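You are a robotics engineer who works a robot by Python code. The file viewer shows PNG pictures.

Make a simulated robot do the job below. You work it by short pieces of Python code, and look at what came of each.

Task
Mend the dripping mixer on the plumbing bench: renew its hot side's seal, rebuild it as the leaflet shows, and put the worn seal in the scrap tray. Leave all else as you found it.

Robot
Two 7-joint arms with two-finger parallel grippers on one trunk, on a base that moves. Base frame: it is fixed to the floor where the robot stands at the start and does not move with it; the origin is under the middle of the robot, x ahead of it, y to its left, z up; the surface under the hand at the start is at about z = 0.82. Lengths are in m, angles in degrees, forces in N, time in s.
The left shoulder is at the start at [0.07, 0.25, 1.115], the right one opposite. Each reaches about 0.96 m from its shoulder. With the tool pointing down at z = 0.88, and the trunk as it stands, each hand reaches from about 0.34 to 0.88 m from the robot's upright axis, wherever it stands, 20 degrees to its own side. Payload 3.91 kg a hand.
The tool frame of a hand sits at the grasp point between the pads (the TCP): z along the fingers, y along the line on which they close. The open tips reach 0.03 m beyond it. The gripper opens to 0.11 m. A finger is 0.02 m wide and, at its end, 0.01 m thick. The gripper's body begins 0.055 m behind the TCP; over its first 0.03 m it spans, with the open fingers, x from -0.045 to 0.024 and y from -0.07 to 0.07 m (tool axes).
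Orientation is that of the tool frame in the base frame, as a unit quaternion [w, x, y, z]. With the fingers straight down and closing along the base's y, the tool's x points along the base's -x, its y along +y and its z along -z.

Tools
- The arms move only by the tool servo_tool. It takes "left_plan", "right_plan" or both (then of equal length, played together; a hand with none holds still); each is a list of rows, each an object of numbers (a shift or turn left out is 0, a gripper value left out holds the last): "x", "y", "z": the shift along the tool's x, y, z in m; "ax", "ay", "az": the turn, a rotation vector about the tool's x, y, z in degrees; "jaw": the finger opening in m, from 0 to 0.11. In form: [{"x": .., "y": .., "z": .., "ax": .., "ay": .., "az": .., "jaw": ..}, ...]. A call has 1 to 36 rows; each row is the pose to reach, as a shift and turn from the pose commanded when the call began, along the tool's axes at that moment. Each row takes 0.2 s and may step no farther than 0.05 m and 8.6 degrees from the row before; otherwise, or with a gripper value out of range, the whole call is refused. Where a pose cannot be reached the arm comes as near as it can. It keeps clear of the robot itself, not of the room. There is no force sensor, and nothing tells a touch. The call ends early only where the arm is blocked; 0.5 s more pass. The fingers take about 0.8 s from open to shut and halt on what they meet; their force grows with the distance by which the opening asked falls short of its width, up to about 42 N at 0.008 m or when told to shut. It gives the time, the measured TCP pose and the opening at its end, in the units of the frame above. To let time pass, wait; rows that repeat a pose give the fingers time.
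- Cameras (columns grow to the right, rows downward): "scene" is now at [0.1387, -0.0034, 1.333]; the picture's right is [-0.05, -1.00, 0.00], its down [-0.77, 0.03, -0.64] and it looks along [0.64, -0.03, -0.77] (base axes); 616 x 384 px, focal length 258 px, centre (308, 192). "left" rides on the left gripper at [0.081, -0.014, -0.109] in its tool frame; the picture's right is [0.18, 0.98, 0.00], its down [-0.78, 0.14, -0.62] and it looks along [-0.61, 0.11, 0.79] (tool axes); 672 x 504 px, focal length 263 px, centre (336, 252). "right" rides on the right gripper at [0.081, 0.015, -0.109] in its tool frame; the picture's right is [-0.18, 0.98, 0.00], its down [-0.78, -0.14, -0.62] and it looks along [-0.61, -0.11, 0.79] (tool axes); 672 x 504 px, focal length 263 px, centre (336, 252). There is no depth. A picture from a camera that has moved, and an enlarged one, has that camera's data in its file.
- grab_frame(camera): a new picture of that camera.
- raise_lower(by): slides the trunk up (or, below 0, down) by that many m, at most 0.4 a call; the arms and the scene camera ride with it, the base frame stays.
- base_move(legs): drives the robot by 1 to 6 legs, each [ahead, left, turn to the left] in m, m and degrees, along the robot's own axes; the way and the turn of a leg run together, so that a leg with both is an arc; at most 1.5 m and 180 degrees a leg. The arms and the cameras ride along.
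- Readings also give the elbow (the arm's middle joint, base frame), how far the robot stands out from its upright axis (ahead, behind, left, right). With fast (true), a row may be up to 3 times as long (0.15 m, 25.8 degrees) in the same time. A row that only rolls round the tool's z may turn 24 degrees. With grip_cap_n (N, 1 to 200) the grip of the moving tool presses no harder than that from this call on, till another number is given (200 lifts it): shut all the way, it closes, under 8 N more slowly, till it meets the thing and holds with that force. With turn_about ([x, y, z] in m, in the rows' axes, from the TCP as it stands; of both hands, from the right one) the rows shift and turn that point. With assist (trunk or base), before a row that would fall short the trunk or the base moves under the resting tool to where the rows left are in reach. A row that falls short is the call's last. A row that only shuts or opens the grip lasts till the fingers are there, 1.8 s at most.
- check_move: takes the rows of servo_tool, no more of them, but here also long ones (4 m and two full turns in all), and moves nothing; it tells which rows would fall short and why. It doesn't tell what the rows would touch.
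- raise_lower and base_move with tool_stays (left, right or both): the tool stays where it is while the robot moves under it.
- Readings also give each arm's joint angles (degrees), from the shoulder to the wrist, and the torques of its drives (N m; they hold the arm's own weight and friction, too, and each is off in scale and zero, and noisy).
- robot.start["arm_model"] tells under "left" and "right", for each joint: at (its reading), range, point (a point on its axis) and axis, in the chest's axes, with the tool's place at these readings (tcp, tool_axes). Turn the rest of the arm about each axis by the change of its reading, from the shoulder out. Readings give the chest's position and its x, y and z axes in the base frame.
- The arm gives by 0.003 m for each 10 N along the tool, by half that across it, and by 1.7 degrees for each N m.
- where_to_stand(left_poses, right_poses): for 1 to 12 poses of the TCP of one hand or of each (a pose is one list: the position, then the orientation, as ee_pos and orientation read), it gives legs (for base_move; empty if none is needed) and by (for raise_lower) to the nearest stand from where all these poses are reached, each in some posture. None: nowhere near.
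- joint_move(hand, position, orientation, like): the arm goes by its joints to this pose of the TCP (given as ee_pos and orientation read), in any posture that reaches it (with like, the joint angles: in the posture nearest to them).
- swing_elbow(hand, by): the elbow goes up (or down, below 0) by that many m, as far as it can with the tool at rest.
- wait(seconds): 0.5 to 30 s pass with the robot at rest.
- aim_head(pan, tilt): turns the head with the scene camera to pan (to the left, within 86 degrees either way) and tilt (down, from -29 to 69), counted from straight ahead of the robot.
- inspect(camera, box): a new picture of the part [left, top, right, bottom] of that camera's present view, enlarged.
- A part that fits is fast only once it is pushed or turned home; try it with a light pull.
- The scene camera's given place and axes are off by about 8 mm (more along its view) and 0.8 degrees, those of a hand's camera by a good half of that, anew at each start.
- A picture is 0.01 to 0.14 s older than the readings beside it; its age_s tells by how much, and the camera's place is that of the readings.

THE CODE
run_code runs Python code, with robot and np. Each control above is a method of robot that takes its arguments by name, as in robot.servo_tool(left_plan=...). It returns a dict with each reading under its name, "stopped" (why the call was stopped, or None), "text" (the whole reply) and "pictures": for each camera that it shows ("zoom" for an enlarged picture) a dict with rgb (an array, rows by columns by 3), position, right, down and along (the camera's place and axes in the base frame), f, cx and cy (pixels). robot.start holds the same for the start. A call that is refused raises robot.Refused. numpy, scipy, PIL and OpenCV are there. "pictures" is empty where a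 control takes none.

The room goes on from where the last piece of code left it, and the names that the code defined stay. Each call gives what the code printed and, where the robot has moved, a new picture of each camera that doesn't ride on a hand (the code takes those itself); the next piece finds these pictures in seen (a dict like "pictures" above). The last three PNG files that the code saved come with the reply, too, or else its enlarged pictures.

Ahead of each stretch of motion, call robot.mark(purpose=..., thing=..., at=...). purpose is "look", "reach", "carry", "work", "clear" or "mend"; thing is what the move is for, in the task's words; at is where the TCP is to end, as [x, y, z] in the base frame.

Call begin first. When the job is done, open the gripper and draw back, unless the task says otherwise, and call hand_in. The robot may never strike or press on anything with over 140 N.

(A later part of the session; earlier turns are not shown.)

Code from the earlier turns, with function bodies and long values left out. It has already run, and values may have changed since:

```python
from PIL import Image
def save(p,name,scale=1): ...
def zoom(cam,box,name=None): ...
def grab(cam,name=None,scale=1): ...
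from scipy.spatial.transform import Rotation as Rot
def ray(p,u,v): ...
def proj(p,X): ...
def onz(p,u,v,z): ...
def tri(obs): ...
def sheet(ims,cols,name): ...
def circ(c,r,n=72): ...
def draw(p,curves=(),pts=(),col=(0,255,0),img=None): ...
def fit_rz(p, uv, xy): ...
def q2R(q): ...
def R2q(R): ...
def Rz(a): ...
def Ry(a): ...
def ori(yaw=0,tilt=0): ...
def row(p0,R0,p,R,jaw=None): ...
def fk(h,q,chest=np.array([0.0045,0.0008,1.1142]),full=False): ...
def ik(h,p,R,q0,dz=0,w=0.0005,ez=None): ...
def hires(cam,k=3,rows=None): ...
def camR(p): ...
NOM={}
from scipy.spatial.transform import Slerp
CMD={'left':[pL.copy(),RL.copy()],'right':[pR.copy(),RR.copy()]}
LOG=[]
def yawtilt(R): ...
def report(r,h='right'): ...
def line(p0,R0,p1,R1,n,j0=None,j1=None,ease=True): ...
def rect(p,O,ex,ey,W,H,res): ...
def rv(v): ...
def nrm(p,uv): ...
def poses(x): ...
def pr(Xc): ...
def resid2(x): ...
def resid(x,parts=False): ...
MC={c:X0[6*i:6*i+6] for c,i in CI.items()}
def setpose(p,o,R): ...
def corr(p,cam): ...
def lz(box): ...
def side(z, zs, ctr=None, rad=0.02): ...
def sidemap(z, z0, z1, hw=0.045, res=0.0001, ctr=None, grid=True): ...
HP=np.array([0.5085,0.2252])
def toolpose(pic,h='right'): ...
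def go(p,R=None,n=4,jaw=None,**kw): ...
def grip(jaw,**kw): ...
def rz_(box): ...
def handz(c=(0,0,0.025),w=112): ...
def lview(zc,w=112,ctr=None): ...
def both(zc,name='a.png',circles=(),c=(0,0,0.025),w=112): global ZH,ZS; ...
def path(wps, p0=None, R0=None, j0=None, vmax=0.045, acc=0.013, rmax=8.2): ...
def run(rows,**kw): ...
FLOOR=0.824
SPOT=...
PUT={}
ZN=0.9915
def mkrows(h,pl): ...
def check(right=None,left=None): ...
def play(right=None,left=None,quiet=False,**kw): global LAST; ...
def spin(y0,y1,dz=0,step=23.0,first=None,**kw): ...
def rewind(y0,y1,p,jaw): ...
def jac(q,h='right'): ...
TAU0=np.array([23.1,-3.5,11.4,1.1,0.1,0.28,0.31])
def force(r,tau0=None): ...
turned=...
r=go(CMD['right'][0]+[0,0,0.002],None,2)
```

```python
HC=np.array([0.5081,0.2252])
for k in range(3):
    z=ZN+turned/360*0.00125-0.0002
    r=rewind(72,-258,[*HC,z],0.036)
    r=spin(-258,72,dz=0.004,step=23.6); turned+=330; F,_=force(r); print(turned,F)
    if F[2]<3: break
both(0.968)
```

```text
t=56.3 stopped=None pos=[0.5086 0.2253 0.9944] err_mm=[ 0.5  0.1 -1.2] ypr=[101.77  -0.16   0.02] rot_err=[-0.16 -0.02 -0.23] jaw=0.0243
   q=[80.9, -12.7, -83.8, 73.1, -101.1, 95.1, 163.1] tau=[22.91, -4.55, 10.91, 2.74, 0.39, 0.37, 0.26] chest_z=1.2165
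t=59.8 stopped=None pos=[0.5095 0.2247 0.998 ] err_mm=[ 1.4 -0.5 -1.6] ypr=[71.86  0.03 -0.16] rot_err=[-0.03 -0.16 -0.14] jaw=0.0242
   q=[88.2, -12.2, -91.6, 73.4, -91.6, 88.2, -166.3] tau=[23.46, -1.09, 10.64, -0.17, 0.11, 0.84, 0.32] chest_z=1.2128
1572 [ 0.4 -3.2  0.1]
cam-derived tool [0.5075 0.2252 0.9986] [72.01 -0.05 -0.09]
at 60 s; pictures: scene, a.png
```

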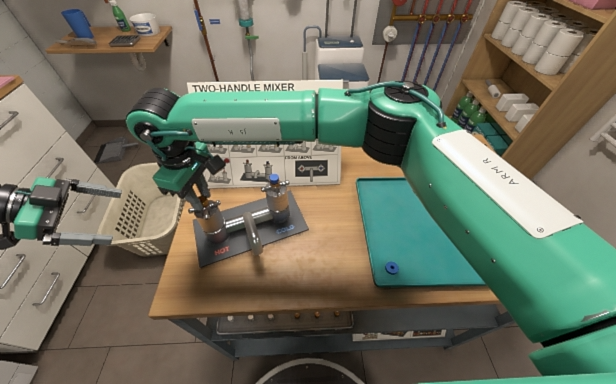

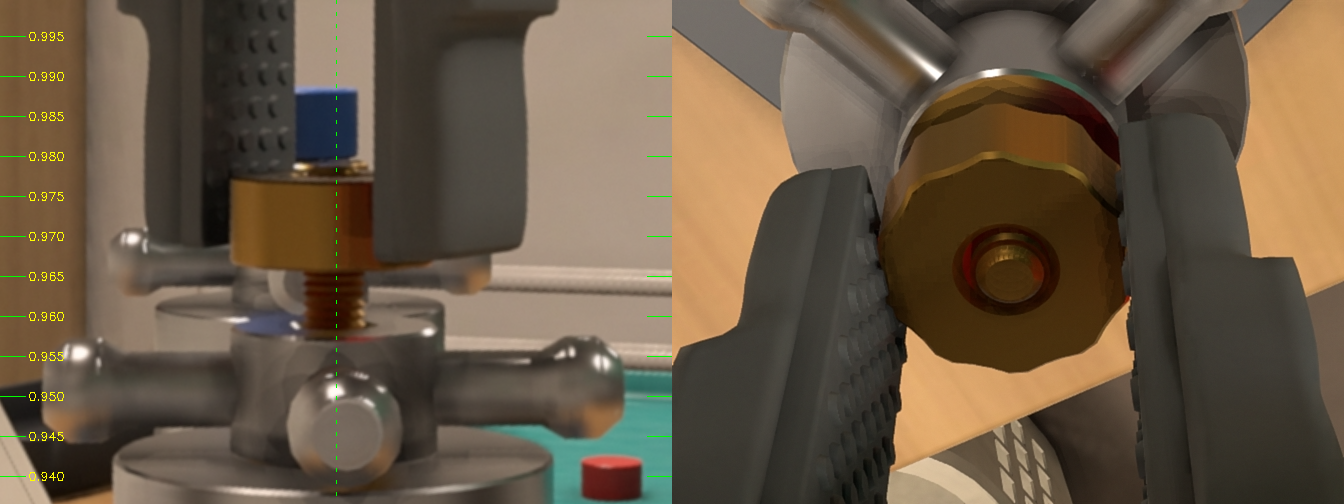

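```python
def carry_to_tray(name,off,zclear,R=None,R_post=None,thing=None,jaw_open=None,zmid=None,zapp=0.93):
    s_=SPOT[name]; zp=FLOOR+off-0.0003; R=ori(0) if R is None else R
    p0=CMD['right'][0]; R0=CMD['right'][1]
    Rm=Slerp([0,1],Rot.from_matrix([R0,R]))(0.75).as_matrix()
    zmid=max(zclear+0.02,1.012+off) if zmid is None else zmid
    wp=[dict(p=[*p0[:2],zclear],v=0.02),dict(p=[*p0[:2],zmid],r=0.02,fa=0.95),dict(p=[0.51,-0.06,zmid],R=Rm,r=0.1),dict(p=[*s_,zapp+off-0.03],R=R,r=0.04),dict(p=[*s_,zp+0.008]),dict(p=[*s_,zp],v=0.005)]
    rows=path(wp); print(len(rows),'rows')
    robot.mark(purpose='carry',thing=thing or name,at=[*s_,zp])
    r=run(rows)
    if r is None or r['stopped']: return r
    PUT[name]=dict(p=CMD['right'][0].copy(),R=CMD['right'][1].copy(),pic=handz(w=PW.get(name,112)),w=r['right_grip_width'],off=off,r=r)
    return r
def letgo(name,jaw,thing=None):
    robot.mark(purpose='clear',thing=thing or name,at=list(CMD['right'][0]))
    r=grip(jaw); PUT[name]['pic_open']=handz(w=PW.get(name,112)); PUT[name]['jaw']=jaw
    print('force on tray',force(PUT[name]['r'],np.array(r['right_joint torques'])))
    sheet([PUT[name]['pic']['rgb'],PUT[name]['pic_open']['rgb']],2,'a.png'); return r
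PW=dict(handle=200,shroud=220,bonnet=180,cart=140)
r=carry_to_tray('nut',0.0331,1.016,thing='brass nut')
if r and not r['stopped'] and r['right_grip_width']>0.02: r=letgo('nut',0.042,'brass nut')
ZS=lview(0.965); Image.fromarray(sidemap(ZS,0.9335,0.9965,hw=0.042,res=0.000125)).save('b.png')
```

```text
22 rows
t=64.5 stopped=None pos=[ 0.5276 -0.3912  0.8582] err_mm=[-2.4 -1.2  1.4] ypr=[-0.11 -0.    0.  ] rot_err=[ 0.    0.   -0.11] jaw=0.0242
   q=[74.0, 65.6, -95.3, 104.0, -101.7, 72.2, -139.3] tau=[15.04, 1.55, 10.19, 1.09, 0.07, -0.11, 0.26] chest_z=1.2163
t=65.1 stopped=None pos=[ 0.5292 -0.3919  0.8547] err_mm=[-0.8 -1.9 -2.1] ypr=[ 0. -0.  0.] rot_err=[0. 0. 0.] jaw=0.0423
   q=[73.9, 65.5, -95.4, 104.0, -101.9, 72.2, -139.2] tau=[15.52, 2.94, 10.14, 1.83, 0.05, 0.1, 0.36] chest_z=1.2162
force on tray (array([ 1.1,  0.7, -1.5]), np.float64(-0.1))
at 65 s; pictures: scene, a.png, b.png
```

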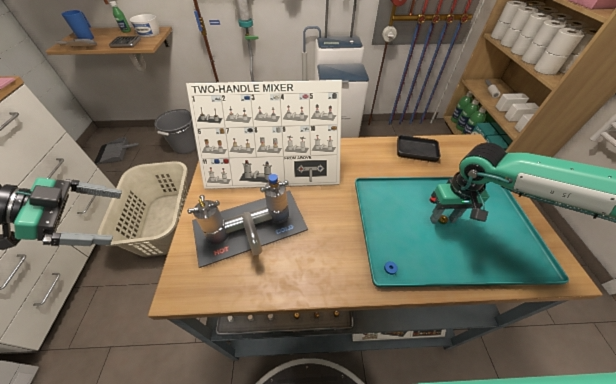

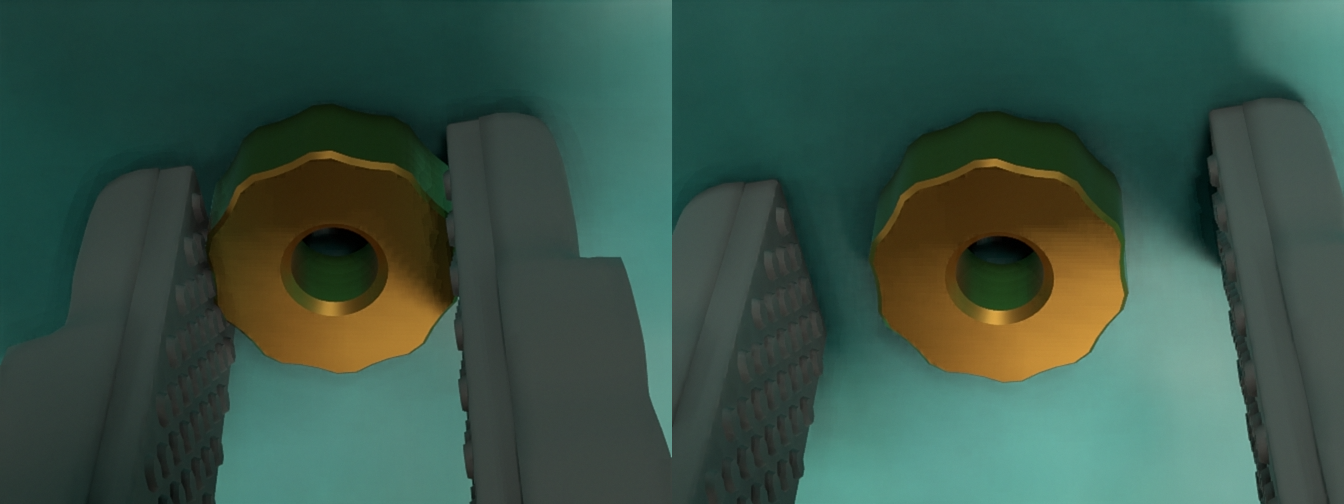

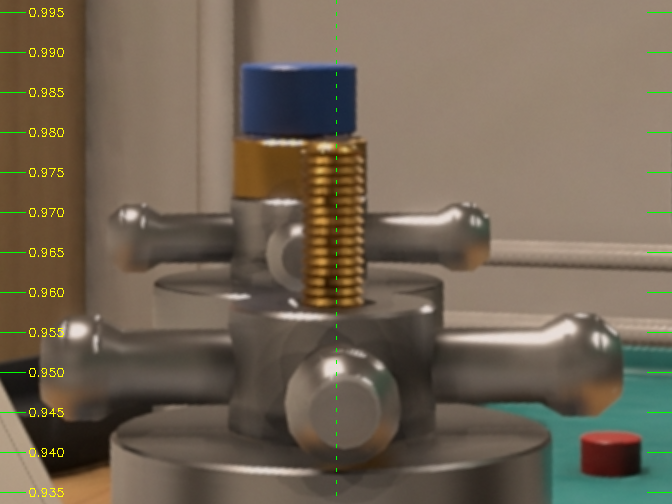

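```python
def to_post(z,R,jaw,thing,p=None,zmid=1.04,zapp=None,yaws=None):
    p=HC if p is None else p
    p0,R0=CMD['right']; Rm=Slerp([0,1],Rot.from_matrix([R0,R]))(0.5).as_matrix() if yaws is None else ori(yaws[0])
    Rn=R if yaws is None else ori(yaws[1])
    wp=[dict(p=[*p0[:2],max(p0[2]+0.05,0.94)],r=0.03),dict(p=[0.51,-0.06,zmid],R=Rm,r=0.1),dict(p=[*p[:2],zmid+0.003],R=Rn,r=0.022,jaw=jaw),dict(p=[*p[:2],min(z+0.012,zmid-0.022)],R=R),dict(p=[*p[:2],z],v=0.008)]
    rows=path(wp); print(len(rows),'rows')
    robot.mark(purpose='reach',thing=thing,at=[*p[:2],z])
    return run(rows)
HC=np.array([0.5083,0.2252])
YH=-25.4
r=to_post(0.9757,ori(YH),0.052,'cross handle')
print(force(r)); both(0.96,w=200)
```

```text
22 rows
t=69.8 stopped=None pos=[0.5072 0.2232 0.9744] err_mm=[-1.1 -2.  -1.3] ypr=[-25.54   0.09   0.14] rot_err=[ 0.09 -0.14 -0.14] jaw=0.0522
   q=[85.9, -12.1, -92.3, 73.6, -93.8, 87.3, -68.6] tau=[23.54, -2.61, 11.72, 0.88, 0.03, 0.21, 0.36] chest_z=1.2139
(array([0.6, 0.2, 0.7]), np.float64(0.05))
cam-derived tool [0.5085 0.2226 0.976 ] [-25.45   0.13   0.28]
at 70 s; pictures: scene, a.png
```

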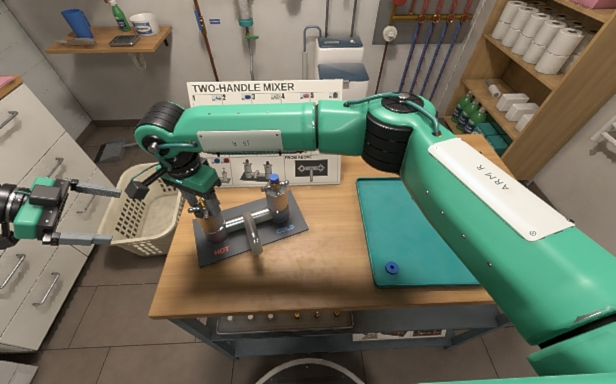

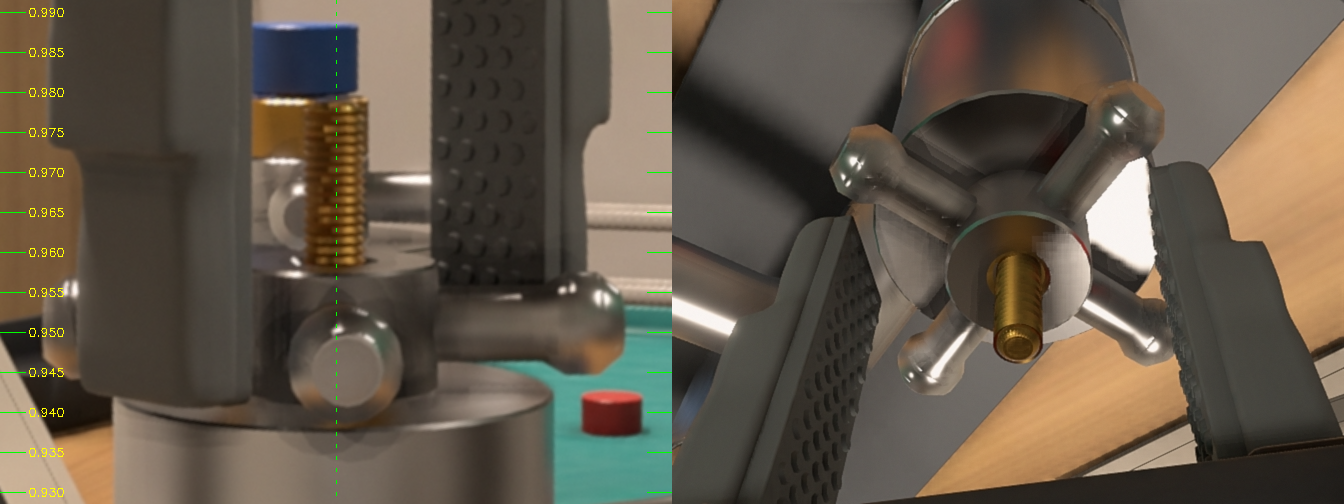

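```python
TC=NOM['right'][0]+NOM['right'][1]@MC['right'][:3];RC=NOM['right'][1]@rv(MC['right'][3:])
def intool(p): return setpose(p,TC,RC)
def athand(p,pos=None,R=None):
    pos=CMD['right'][0] if pos is None else pos;R=CMD['right'][1] if R is None else R
    return setpose(p,pos+R@TC,R@RC)
ZH=handz(c=(0,0,0.005)); save(ZH,'a.png')
zc=athand(ZH)
im=draw(zc,[circ([*HP,0.979],0.004),circ([*HP,0.9585],0.013),circ([*HP,0.9585],0.0056)])
Image.fromarray(np.hstack([ZH['rgb'],im])).save('a.png')
```

```text
at 70 s; pictures: a.png
```

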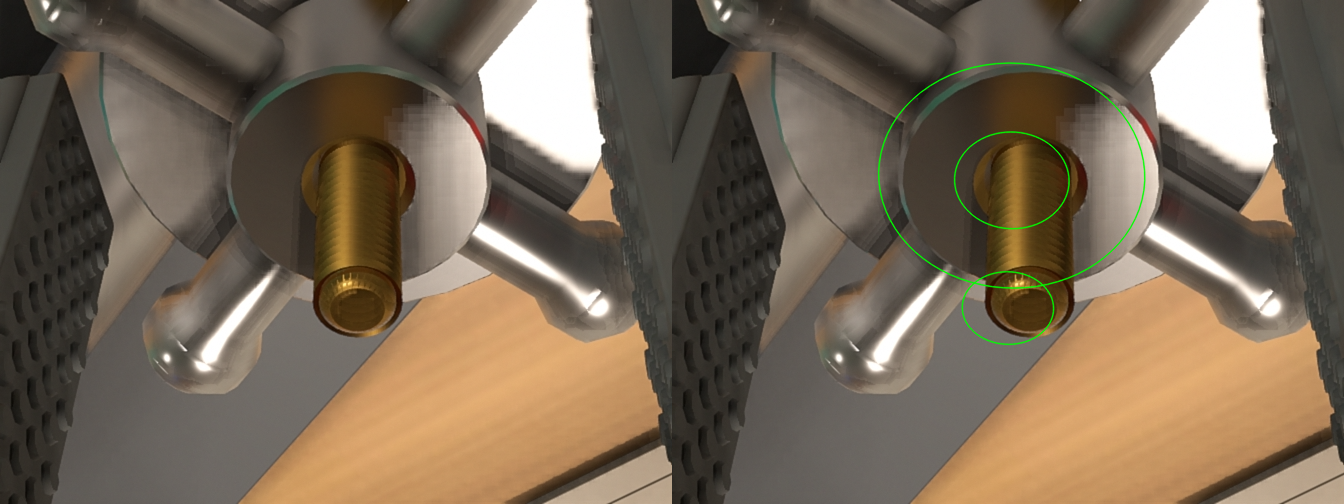

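```python
print([ (l['clock'],l['robot x, y, heading'],l['chest position']) for l in LOG[::4]],LOG[-1]['robot x, y, heading'])
zt=intool(ZH)
def attoolz(p,u,v,z):
    o,d=ray(intool(p),u,v); return o+d*(z-o[2])/d[2]
off=attoolz(ZH,359,178,0.9757-0.9585); print(off, attoolz(ZH,358,302,0.9757-0.978))
d=CMD['right'][1]@np.array([off[0],off[1],0]); print(d)
p=CMD['right'][0]+d
robot.mark(purpose='work',thing='cross handle',at=list(p+[0,0,0.005]))
r=play([(p,ori(YH),0.046),(p,ori(YH),0.0)],grip_cap_n=25); print(force(r))
r=go(p+[0,0,0.005],None,2); print(force(r))
both(0.96,w=200)
```

```text
[(6.8, [0.0011, 0.001, -0.0], [0.0039, 0.0027, 1.2134]), (15.0, [0.0011, 0.001, -0.0], [0.0023, 0.0009, 1.2151]), (24.6, [0.0011, 0.001, -0.0], [0.0046, 0.0029, 1.2182]), (35.5, [0.0011, 0.0009, -0.0], [0.0042, 0.0026, 1.2152]), (48.1, [0.0011, 0.001, -0.0], [0.0042, 0.0025, 1.2133]), (59.8, [0.0011, 0.001, -0.0], [0.003, 0.0034, 1.2128])] [0.0011, 0.001, -0.0]
[-0.0002  0.002   0.0172] [-0.0006  0.002  -0.0023]
[0.001  0.0018 0.    ]
t=70.9 stopped=None pos=[0.5087 0.2269 0.9761] err_mm=[-0.6 -0.1  0.4] ypr=[-25.54  -0.06  -0.25] rot_err=[-0.2   0.16 -0.14] jaw=0.0323
   q=[85.9, -12.7, -92.3, 72.3, -93.5, 87.6, -69.2] tau=[23.44, -3.86, 11.81, 0.39, -0.05, -0.17, 0.31] chest_z=1.2139
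(array([1.2, 2.2, 0. ]), np.float64(0.0))
t=71.6 stopped=None pos=[0.5079 0.2265 0.9806] err_mm=[-1.4 -0.5 -0.1] ypr=[-25.65   0.2    0.16] rot_err=[ 0.06 -0.25 -0.25] jaw=0.0323
   q=[86.3, -12.4, -92.0, 73.1, -93.6, 87.5, -68.7] tau=[23.41, -2.83, 12.07, 0.36, -0.01, -0.01, 0.3] chest_z=1.2139
(array([1. , 1.3, 0.7]), np.float64(-0.01))
cam-derived tool [0.509  0.2265 0.9818] [-25.46   0.27   0.3 ]
at 72 s; pictures: scene, a.png
```

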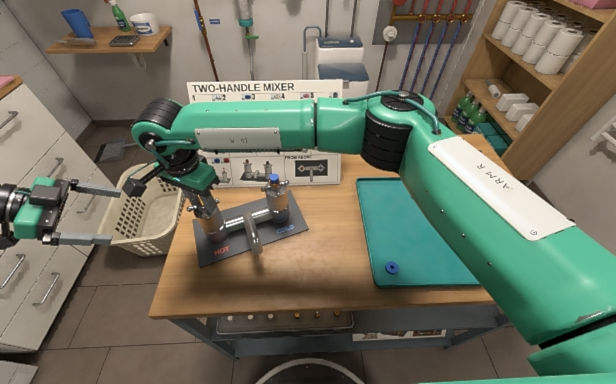

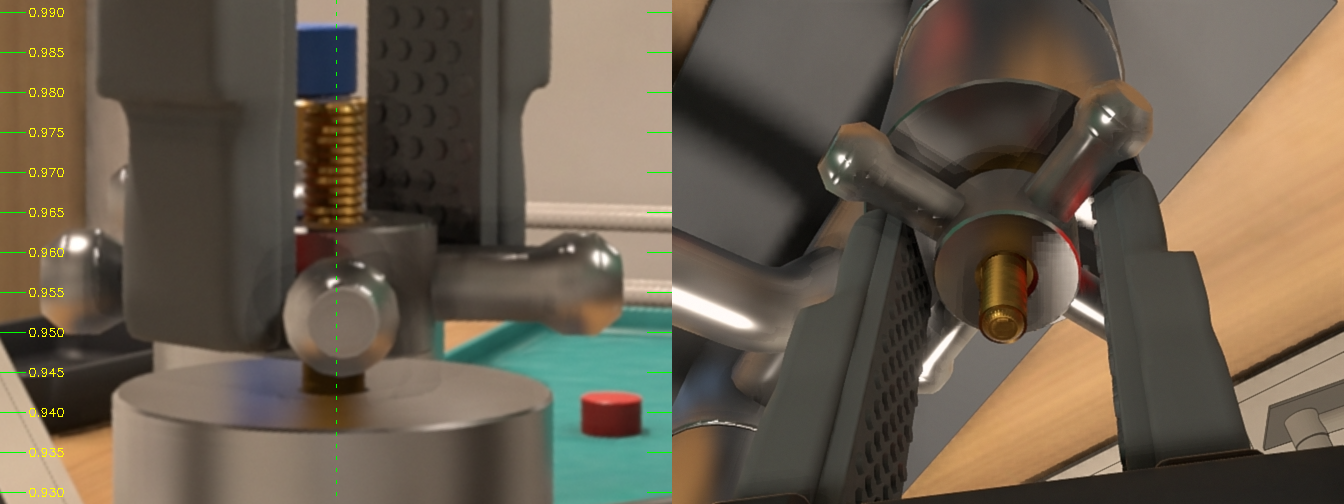

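```python
def carry_to_tray(name,off,zclear,R=None,thing=None,zmid=None,zapp=0.93,xy=None,vup=0.02):
    s_=SPOT[name]; zp=FLOOR+off-0.0003; R=ori(0) if R is None else R
    p0=CMD['right'][0]; R0=CMD['right'][1]; xy=p0[:2] if xy is None else xy
    Rm=Slerp([0,1],Rot.from_matrix([R0,R]))(0.75).as_matrix()
    zmid=max(zclear+0.02,1.008+off) if zmid is None else zmid
    wp=[dict(p=[*xy,zclear],v=vup),dict(p=[*xy,zmid],r=0.02,fa=0.95),dict(p=[0.51,-0.06,zmid],R=Rm,r=0.1),dict(p=[*s_,zapp+off-0.03],R=R,r=0.04),dict(p=[*s_,zp+0.010]),dict(p=[*s_,zp],v=0.005)]
    rows=path(wp); print(len(rows),'rows')
    robot.mark(purpose='carry',thing=thing or name,at=[*s_,zp])
    r=run(rows)
    if r is None or r['stopped']: return r
    PUT[name]=dict(p=CMD['right'][0].copy(),R=CMD['right'][1].copy(),pic=handz(w=PW.get(name,112)),w=r['right_grip_width'],off=off,r=r)
    return r
HC=np.array([0.5084,0.2255])
r=carry_to_tray('handle',0.0332,1.018,R=ori(YH),thing='cross handle',xy=[0.5087,0.2260])
if r and not r['stopped'] and r['right_grip_width']>0.028: r=letgo('handle',0.052,'cross handle')
ZS=lview(0.955); Image.fromarray(sidemap(ZS,0.9235,0.9865,hw=0.042,res=0.000125)).save('b.png')
```

```text
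23 rows
t=76.4 stopped=None pos=[ 0.4377 -0.402   0.8577] err_mm=[-2.3 -2.   0.8] ypr=[-25.54   0.11   0.03] rot_err=[-0.03 -0.11 -0.14] jaw=0.0323
   q=[74.5, 76.5, -99.8, 118.8, -106.0, 70.1, -109.0] tau=[11.28, 1.98, 9.31, 1.67, 0.1, 0.06, 0.37] chest_z=1.212
t=77.8 stopped=None pos=[ 0.4368 -0.3998  0.8557] err_mm=[-3.2  0.2 -1.2] ypr=[-25.54   0.14  -0.09] rot_err=[-0.14 -0.09 -0.14] jaw=0.052
   q=[74.3, 76.2, -99.9, 118.7, -106.3, 70.0, -108.6] tau=[12.14, 3.04, 10.16, 2.28, 0.02, 0.29, 0.33] chest_z=1.2119
force on tray (array([ 0.8,  1. , -3.6]), np.float64(0.04))
at 78 s; pictures: scene, a.png, b.png
```

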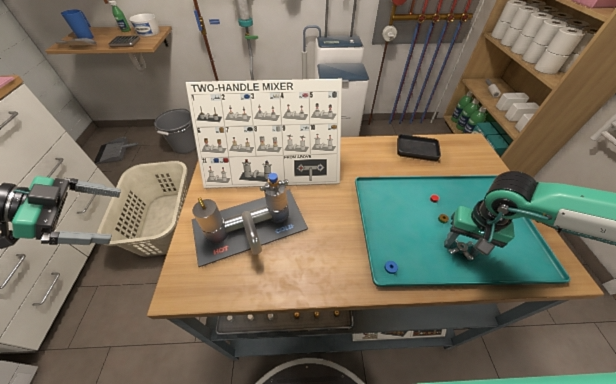

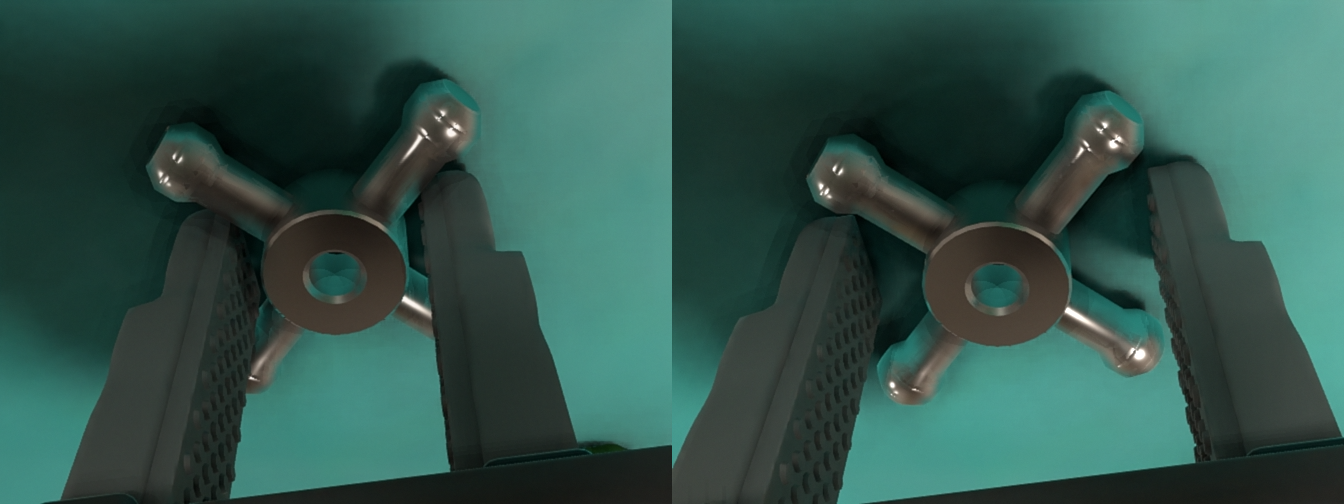

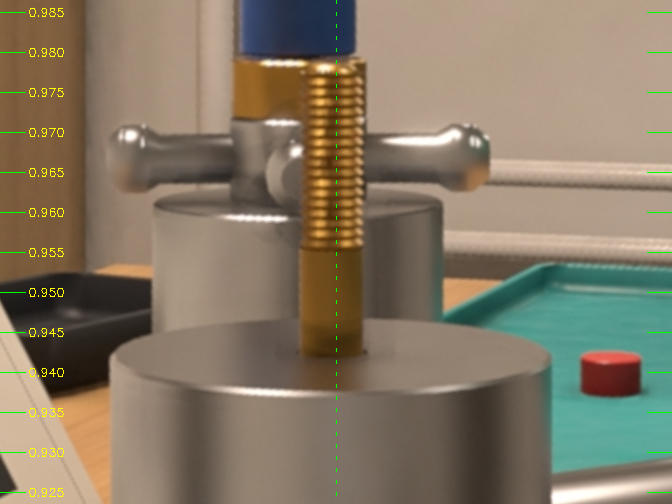

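```python
def to_post(z,R,jaw,thing,p=None,zmid=1.04,yaws=None,purpose='reach',z0=None):
    p=HC if p is None else p
    p0,R0=CMD['right']; Rm=Slerp([0,1],Rot.from_matrix([R0,R]))(0.5).as_matrix() if yaws is None else ori(yaws[0])
    Rn=R if yaws is None else ori(yaws[1])
    w2=dict(p=[*p[:2],zmid+0.003],R=Rn,r=0.022)
    if jaw is not None: w2['jaw']=jaw
    wp=[dict(p=[*p0[:2],max(p0[2]+0.05,0.94) if z0 is None else z0],r=0.03),dict(p=[0.51,-0.06,zmid],R=Rm,r=0.1),w2,dict(p=[*p[:2],min(z+0.012,zmid-0.022)],R=R),dict(p=[*p[:2],z],v=0.005)]
    rows=path(wp); print(len(rows),'rows')
    robot.mark(purpose=purpose,thing=thing,at=[*p[:2],z])
    return run(rows)
def spindle_view(zc,circles=(),name='a.png',w=150,c=None):
    # hand picture with the commanded-pose prediction drawn in
    global ZH,ZS
    p,R=CMD['right']; c=R.T@(np.array([*HP,zc if c is None else c])-p)
    ZH=handz(c,w); ZS=lview(zc)
    im=draw(athand(ZH),[circ([*HP,z],r) for z,r in circles])
    Image.fromarray(np.hstack([sidemap(ZS,zc-0.0315,zc+0.0315,hw=0.042,res=0.000125)[:504,:672],im])).save(name)
r=to_post(0.9458,ori(0),0.078,'chrome shroud')
print(force(r),toolpose(grab('right'))[0]); spindle_view(0.935,[(0.979,0.004),(0.9425,0.0275),(0.9425,0.0045)],w=200,c=0.95)
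```

```text
24 rows
t=83.5 stopped=None pos=[0.5098 0.2246 0.9455] err_mm=[ 1.4 -0.9 -0.3] ypr=[-0.23 -0.    0.11] rot_err=[ 0.11  0.   -0.23] jaw=0.0782
   q=[83.0, -12.5, -93.9, 71.9, -95.9, 85.4, -94.8] tau=[23.21, -3.33, 11.16, 1.1, 0.07, 0.23, 0.33] chest_z=1.2142
(array([ 0.2,  0.2, -0.4]), np.float64(0.02)) [0.5108 0.2253 0.9452]
at 84 s; pictures: scene, a.png
```

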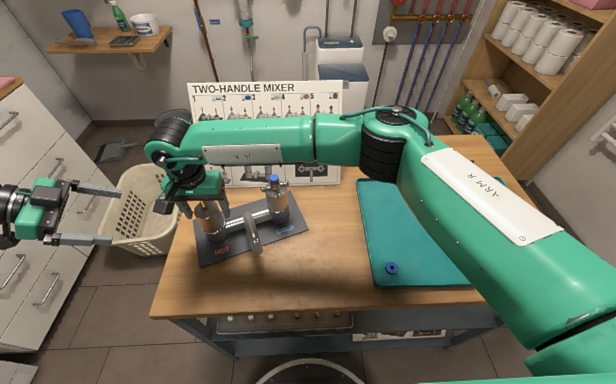

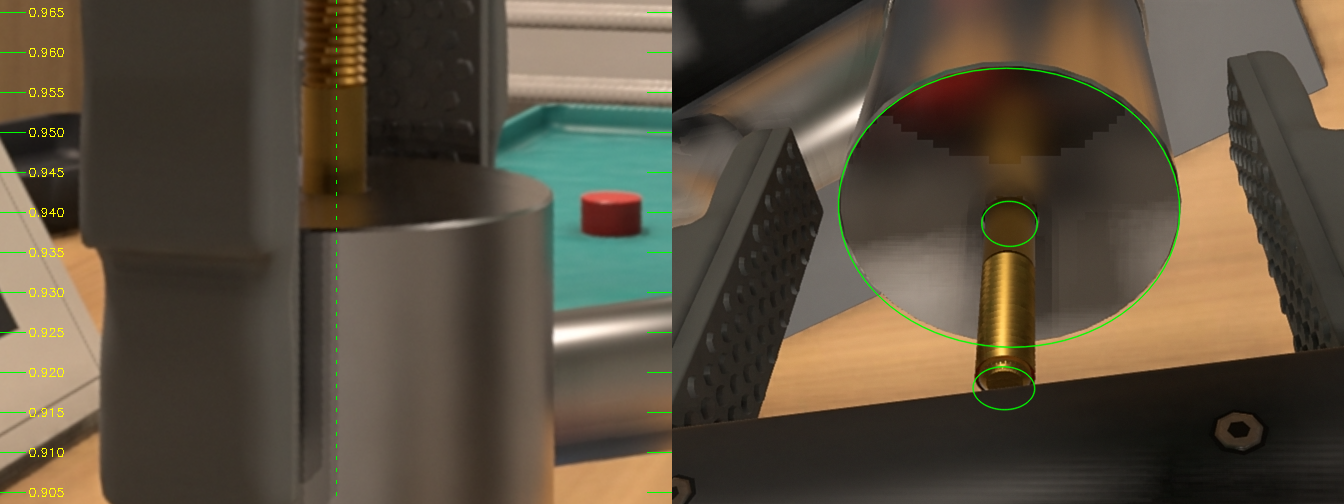

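```python
robot.mark(purpose='work',thing='chrome shroud',at=[*HC,0.9498])
r=grip(0.0,grip_cap_n=30); print(force(r))
r=go([*HC,0.9498],None,2); print(force(r))
spindle_view(0.895,[(0.979,0.004),(0.9465,0.0275),(0.9465,0.0045)],w=200,c=0.95)
```

```text
t=85.2 stopped=None pos=[0.5097 0.2254 0.9451] err_mm=[ 1.3 -0.1 -0.7] ypr=[-0.34  0.34  0.12] rot_err=[ 0.11 -0.34 -0.34] jaw=0.0546
   q=[83.1, -12.6, -94.0, 72.0, -96.0, 85.4, -94.6] tau=[23.24, -4.17, 11.38, 0.96, 0.11, 0.21, 0.34] chest_z=1.2142
(array([-0. ,  0.4, -0. ]), np.float64(0.03))
t=86.0 stopped=None pos=[0.5081 0.2254 0.9489] err_mm=[-0.3 -0.1 -0.9] ypr=[-0.34  0.34  0.12] rot_err=[ 0.11 -0.34 -0.34] jaw=0.0546
   q=[83.4, -12.5, -93.8, 72.3, -95.9, 85.6, -94.4] tau=[23.92, -4.22, 11.99, 0.68, 0.15, 0.33, 0.3] chest_z=1.2142
(array([-0.2, -0.2,  1.8]), np.float64(-0.01))
at 86 s; pictures: scene, a.png
```

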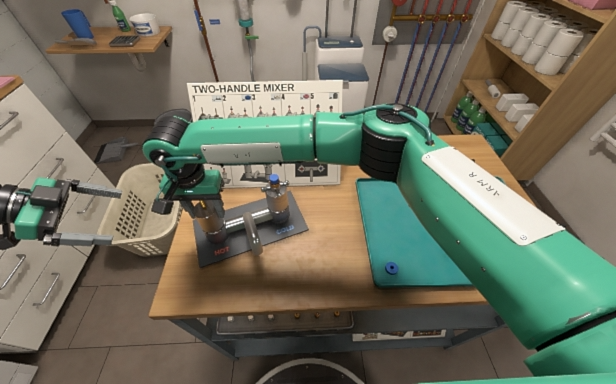

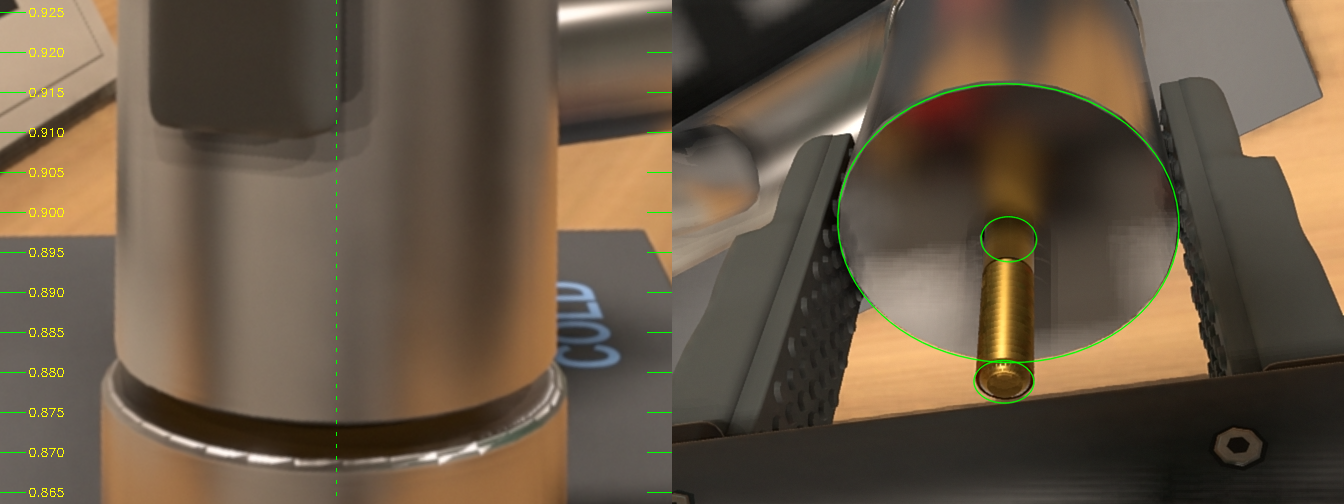

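```python
FLOOR=0.8246
r=carry_to_tray('shroud',0.0673,1.052,thing='chrome shroud',xy=[0.5087,0.2254],vup=0.025)
if r and not r['stopped'] and r['right_grip_width']>0.05: r=letgo('shroud',0.078,'chrome shroud')
ZS=lview(0.955);Z2=lview(0.905); sheet([sidemap(ZS,0.9235,0.9865,hw=0.042,res=0.000125)[:504],sidemap(Z2,0.8735,0.9365,hw=0.042,res=0.000125)[:504]],2,'b.png')
```

```text
24 rows
t=91.3 stopped=None pos=[ 0.6075 -0.3108  0.8895] err_mm=[-2.5 -0.8 -2.1] ypr=[-0.34  0.46  0.23] rot_err=[ 0.23 -0.46 -0.34] jaw=0.0546
   q=[75.8, 51.2, -89.9, 94.1, -100.0, 79.3, -135.8] tau=[21.11, 1.95, 12.3, 1.2, 0.07, 0.25, 0.3] chest_z=1.217
t=91.8 stopped=None pos=[ 0.6076 -0.3107  0.8891] err_mm=[-2.4 -0.7 -2.5] ypr=[-0.34  0.34  0.12] rot_err=[ 0.11 -0.34 -0.34] jaw=0.0777
   q=[75.8, 51.1, -89.9, 94.0, -100.0, 79.4, -135.8] tau=[21.55, 0.99, 11.85, 1.63, 0.09, 0.39, 0.36] chest_z=1.2171
force on tray (array([ 0.7,  0.1, -0.3]), np.float64(-0.06))
at 92 s; pictures: scene, a.png, b.png
```

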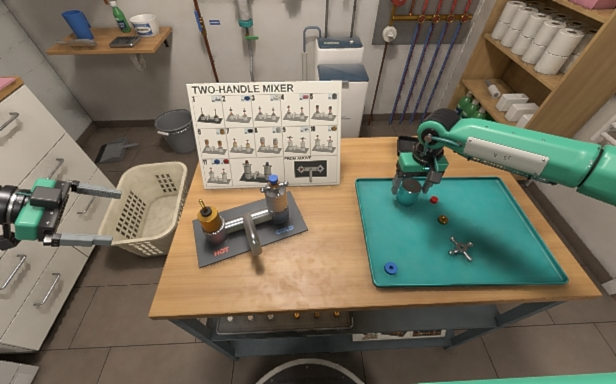

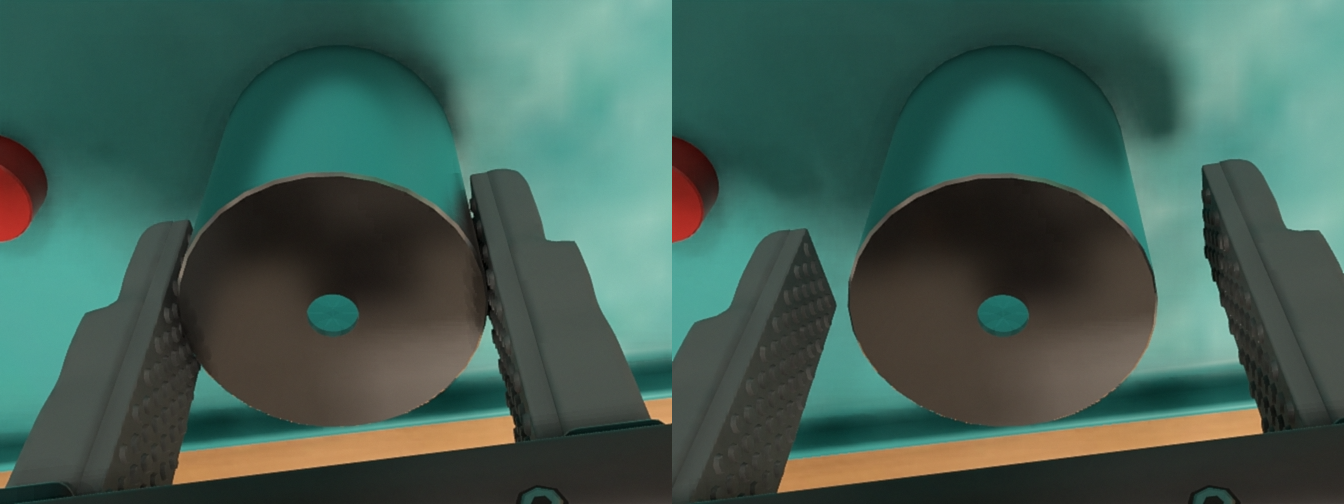

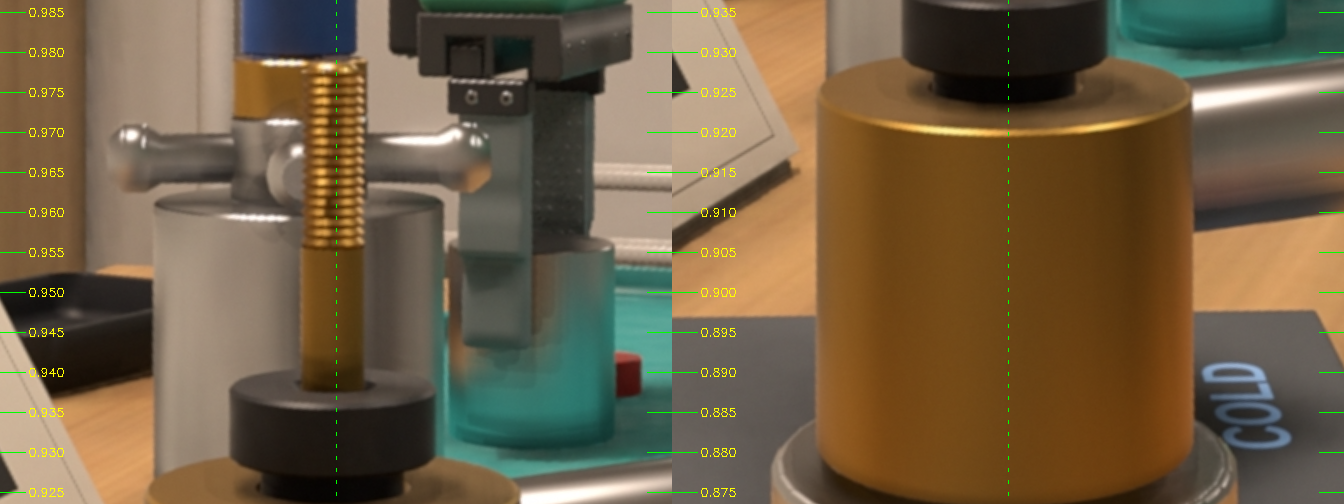

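```python
r=to_post(0.961,ori(0),0.044,'black ring',z0=0.97)
print(force(r),toolpose(grab('right'))[0]); spindle_view(0.94,[(0.979,0.004),(0.9383,0.01275)],w=140,c=0.95)
```

```text
21 rows
t=96.3 stopped=None pos=[0.5091 0.2259 0.9616] err_mm=[0.7 0.4 0.6] ypr=[-0.23  0.23  0.12] rot_err=[ 0.11 -0.23 -0.23] jaw=0.0436
   q=[83.4, -12.4, -92.2, 72.6, -96.2, 86.9, -94.6] tau=[23.08, -3.88, 11.39, 1.0, 0.01, 0.21, 0.32] chest_z=1.216
(array([ 0.4,  0.4, -0.2]), np.float64(0.01)) [0.5086 0.2262 0.9621]
at 96 s; pictures: scene, a.png
```

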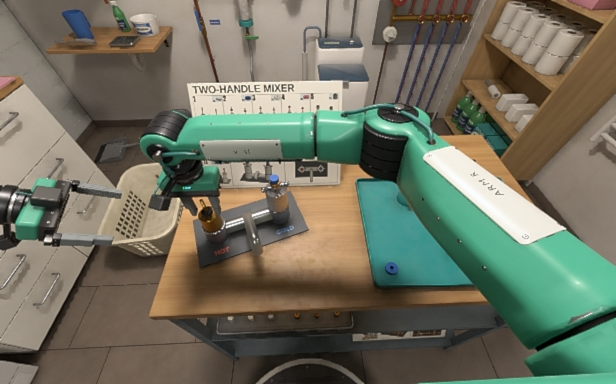

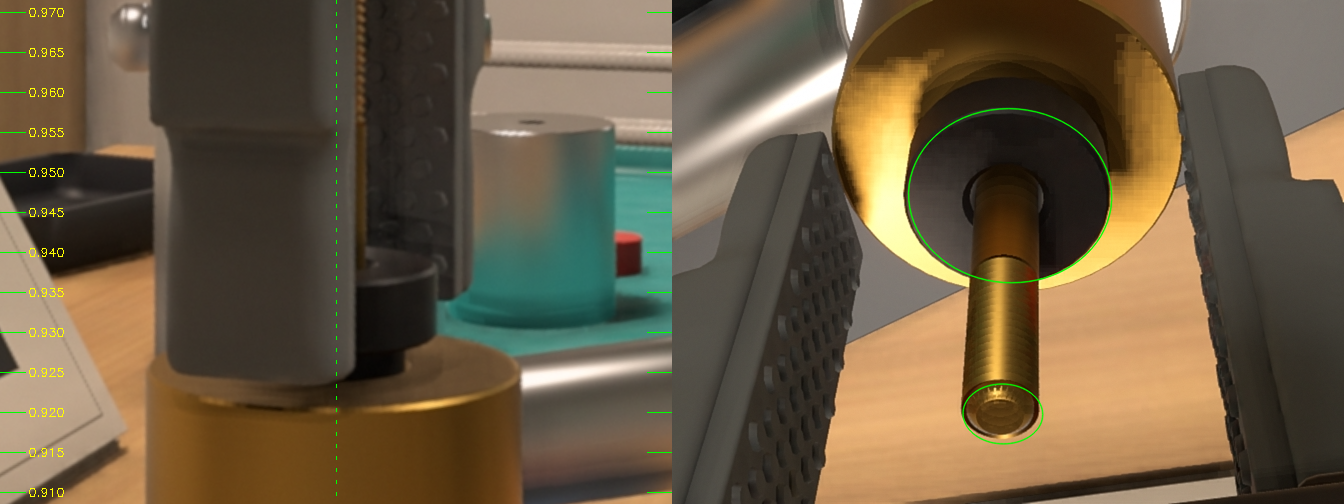

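```python
def take(thing,wmin,wmax,cap=20,dz=0.004,shift=(0,0,0)):
    p=CMD['right'][0]+np.array(shift)
    robot.mark(purpose='work',thing=thing,at=list(p+[0,0,dz]))
    r=play([(p,CMD['right'][1],0.0)],grip_cap_n=cap); print(force(r))
    if not wmin<r['right_grip_width']<wmax: print('unexpected width'); return False
    r=go(p+[0,0,dz],None,2); F,_=force(r); print(F)
    return F[2]<5
if take('black ring',0.022,0.027):
    r=carry_to_tray('ring',0.0317,1.016,thing='black ring',xy=[0.5085,0.2253],vup=0.02)
    if r and not r['stopped'] and r['right_grip_width']>0.022: r=letgo('ring',0.044,'black ring')
ZS=lview(0.935);Z2=lview(0.895); sheet([sidemap(ZS,0.9035,0.9665,hw=0.042,res=0.000125)[:504],sidemap(Z2,0.8635,0.9265,hw=0.042,res=0.000125)[:504]],2,'b.png')
```

```text
t=97.9 stopped=None pos=[0.5093 0.2257 0.9614] err_mm=[0.9 0.2 0.4] ypr=[-0.11  0.34 -0.23] rot_err=[-0.23 -0.34 -0.11] jaw=0.0253
   q=[83.5, -12.6, -92.4, 72.4, -96.2, 87.1, -94.6] tau=[22.91, -4.12, 11.01, 0.73, 0.07, 0.3, 0.34] chest_z=1.2161
(array([ 0.1, -0. , -0.8]), np.float64(0.03))
t=98.8 stopped=None pos=[0.5086 0.2244 0.9638] err_mm=[ 0.2 -1.1 -1.2] ypr=[-0.11  0.34 -0.34] rot_err=[-0.34 -0.34 -0.11] jaw=0.0253
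   q=[83.9, -12.6, -92.1, 72.6, -96.0, 87.4, -94.4] tau=[23.24, -3.98, 11.64, 1.04, 0.18, 0.24, 0.3] chest_z=1.2161
[-0.4  0.3  0.5]
22 rows
t=103.5 stopped=None pos=[ 0.5247 -0.3104  0.8561] err_mm=[-0.3 -0.4  0.1] ypr=[-0.23  0.   -0.11] rot_err=[-0.11  0.   -0.23] jaw=0.0253
   q=[72.9, 58.3, -94.4, 108.0, -105.0, 74.9, -127.7] tau=[17.18, 1.9, 10.74, 1.62, 0.11, 0.3, 0.3] chest_z=1.2157
t=104.0 stopped=None pos=[ 0.5247 -0.3107  0.8556] err_mm=[-0.3 -0.7 -0.4] ypr=[-0.34  0.   -0.11] rot_err=[-0.11  0.   -0.34] jaw=0.0438
   q=[72.9, 58.3, -94.4, 108.0, -104.9, 74.9, -127.7] tau=[16.57, 1.09, 10.53, 2.39, 0.15, 0.17, 0.37] chest_z=1.2156
force on tray (array([-0., -1.,  1.]), np.float64(-0.07))
at 104 s; pictures: scene, a.png, b.png
```

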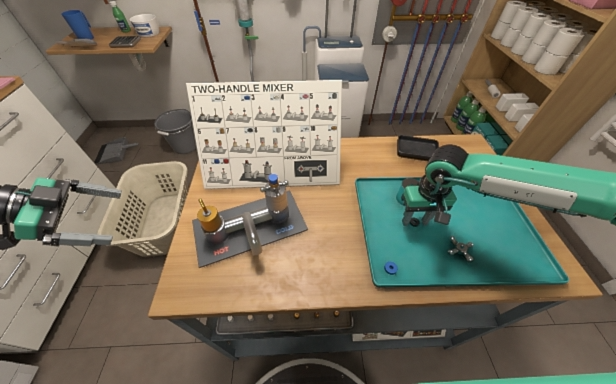

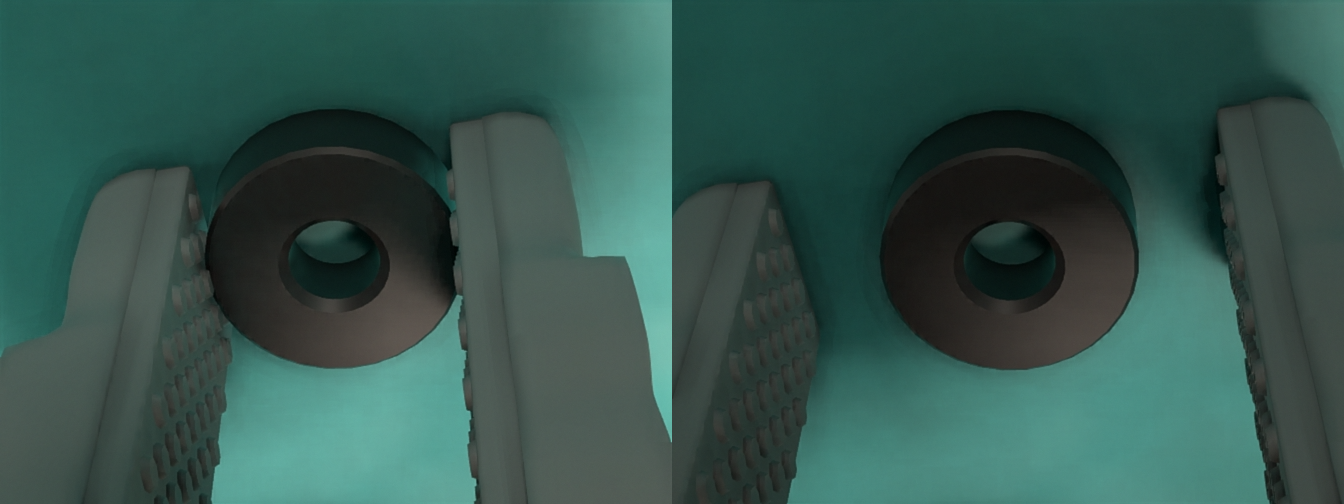

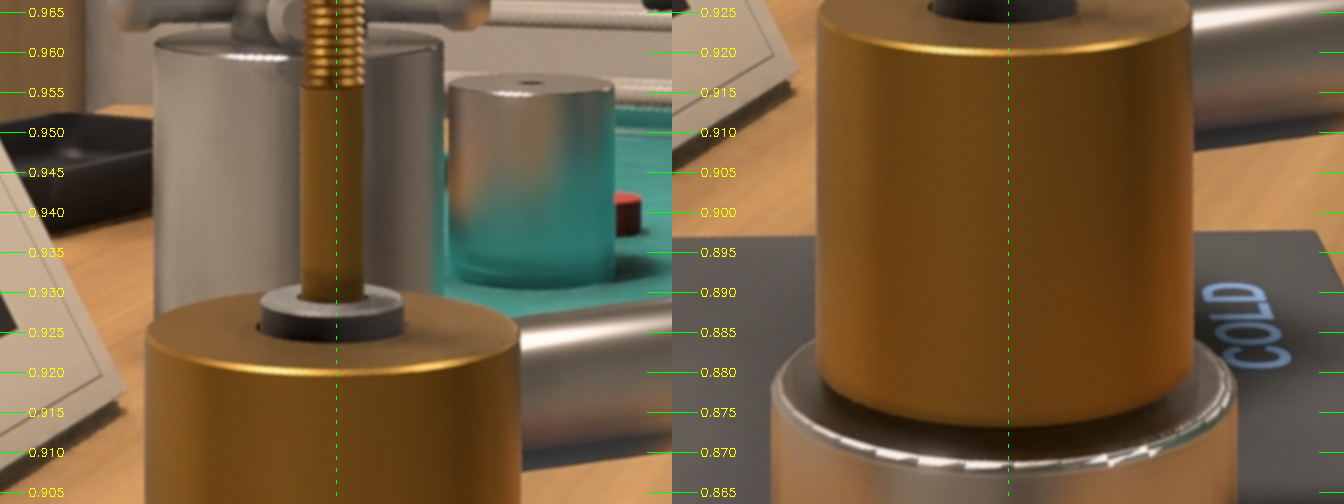

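```python
REF=dict(bonnet=(ZS,Z2))
ZB=0.9338
p0=CMD['right'][0]
rows=path([dict(p=[*p0[:2],0.93],R=ori(-30),r=0.03),dict(p=[0.51,-0.06,1.04],R=ori(-125),r=0.1),dict(p=[*HC,1.04],R=ori(-215),r=0.022,jaw=0.066),dict(p=[*HC,ZB+0.012],R=ori(-255)),dict(p=[*HC,ZB],v=0.006)],rmax=8.5)
print(len(rows))
robot.mark(purpose='reach',thing='brass sleeve',at=[*HC,ZB])
if len(rows)<=36:
    r=run(rows)
    print(force(r),toolpose(grab('right'))[0]); spindle_view(0.915,[(0.979,0.004),(0.9255,0.0235),(0.9293,0.009)],w=180,c=0.935)
```

```text
36
t=111.6 stopped=None pos=[0.5093 0.2247 0.9334] err_mm=[ 0.9 -0.8 -0.4] ypr=[104.95  -0.     0.  ] rot_err=[ 0.    0.   -0.05] jaw=0.0661
   q=[78.2, -12.4, -89.0, 71.8, -102.3, 89.6, 159.2] tau=[22.55, -5.45, 11.13, 1.73, 0.01, 0.25, 0.29] chest_z=1.2095
(array([-0.2,  0.5, -0.8]), np.float64(-0.02)) [0.5062 0.2265 0.9345]
at 112 s; pictures: scene, a.png
```

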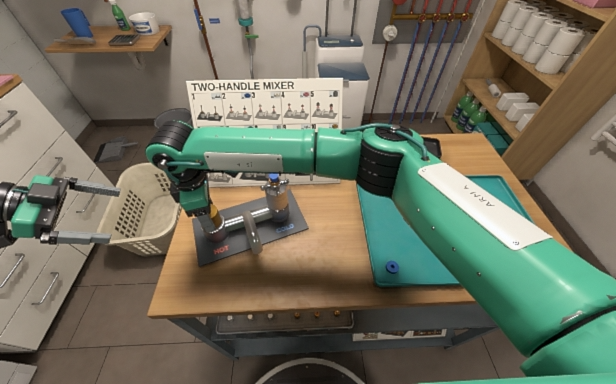

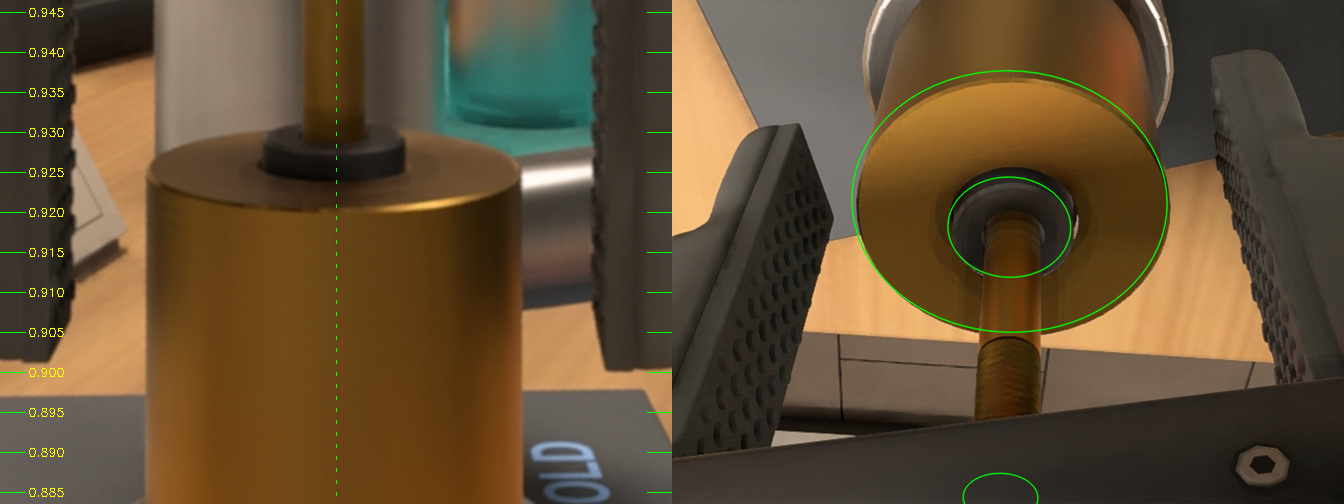

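```python
robot.mark(purpose='work',thing='brass sleeve',at=[*HC,ZB])
r=grip(0.0,grip_cap_n=200); print(force(r))
r=spin(-255,-231,step=8); F,tq=force(r); print(F,tq)
if abs(tq)<0.5:
    r=spin(-231,72,dz=0.003,step=23.5); print(force(r))
spindle_view(0.905,[(0.979,0.004),(0.9255,0.0235),(0.9293,0.009)],w=180,c=0.935)
```

```text
t=112.6 stopped=None pos=[0.5088 0.2247 0.9333] err_mm=[ 0.4 -0.8 -0.5] ypr=[104.95  -0.23   0.11] rot_err=[-0.25  0.05 -0.05] jaw=0.0462
   q=[78.2, -12.5, -89.0, 71.8, -102.2, 89.6, 159.2] tau=[22.85, -4.86, 11.19, 1.88, 0.05, 0.22, 0.31] chest_z=1.2095
(array([-0.2,  0.6, -0.4]), np.float64(0.0))
t=113.6 stopped=None pos=[0.5089 0.2248 0.9334] err_mm=[ 0.5 -0.7 -0.4] ypr=[128.56  -0.15   0.05] rot_err=[-0.15 -0.05 -0.44] jaw=0.0462
   q=[79.2, -12.6, -90.2, 71.6, -100.9, 88.7, 135.7] tau=[23.71, -5.83, 11.35, 1.29, -0.21, -0.2, 0.18] chest_z=1.2095
[ 1.4  2.7 -0.4] -0.13
t=116.6 stopped=None pos=[0.5081 0.2242 0.9349] err_mm=[-0.3 -1.3 -1.9] ypr=[72.18 -0.16 -0.03] rot_err=[-0.16  0.03  0.18] jaw=0.0462
   q=[85.7, -12.9, -97.9, 71.8, -92.0, 82.0, -167.0] tau=[26.26, -2.51, 13.51, -0.67, -0.33, -0.03, 0.27] chest_z=1.2095
(array([2.8, 1.3, 5.3]), np.float64(-0.04))
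at 117 s; pictures: scene, a.png
```

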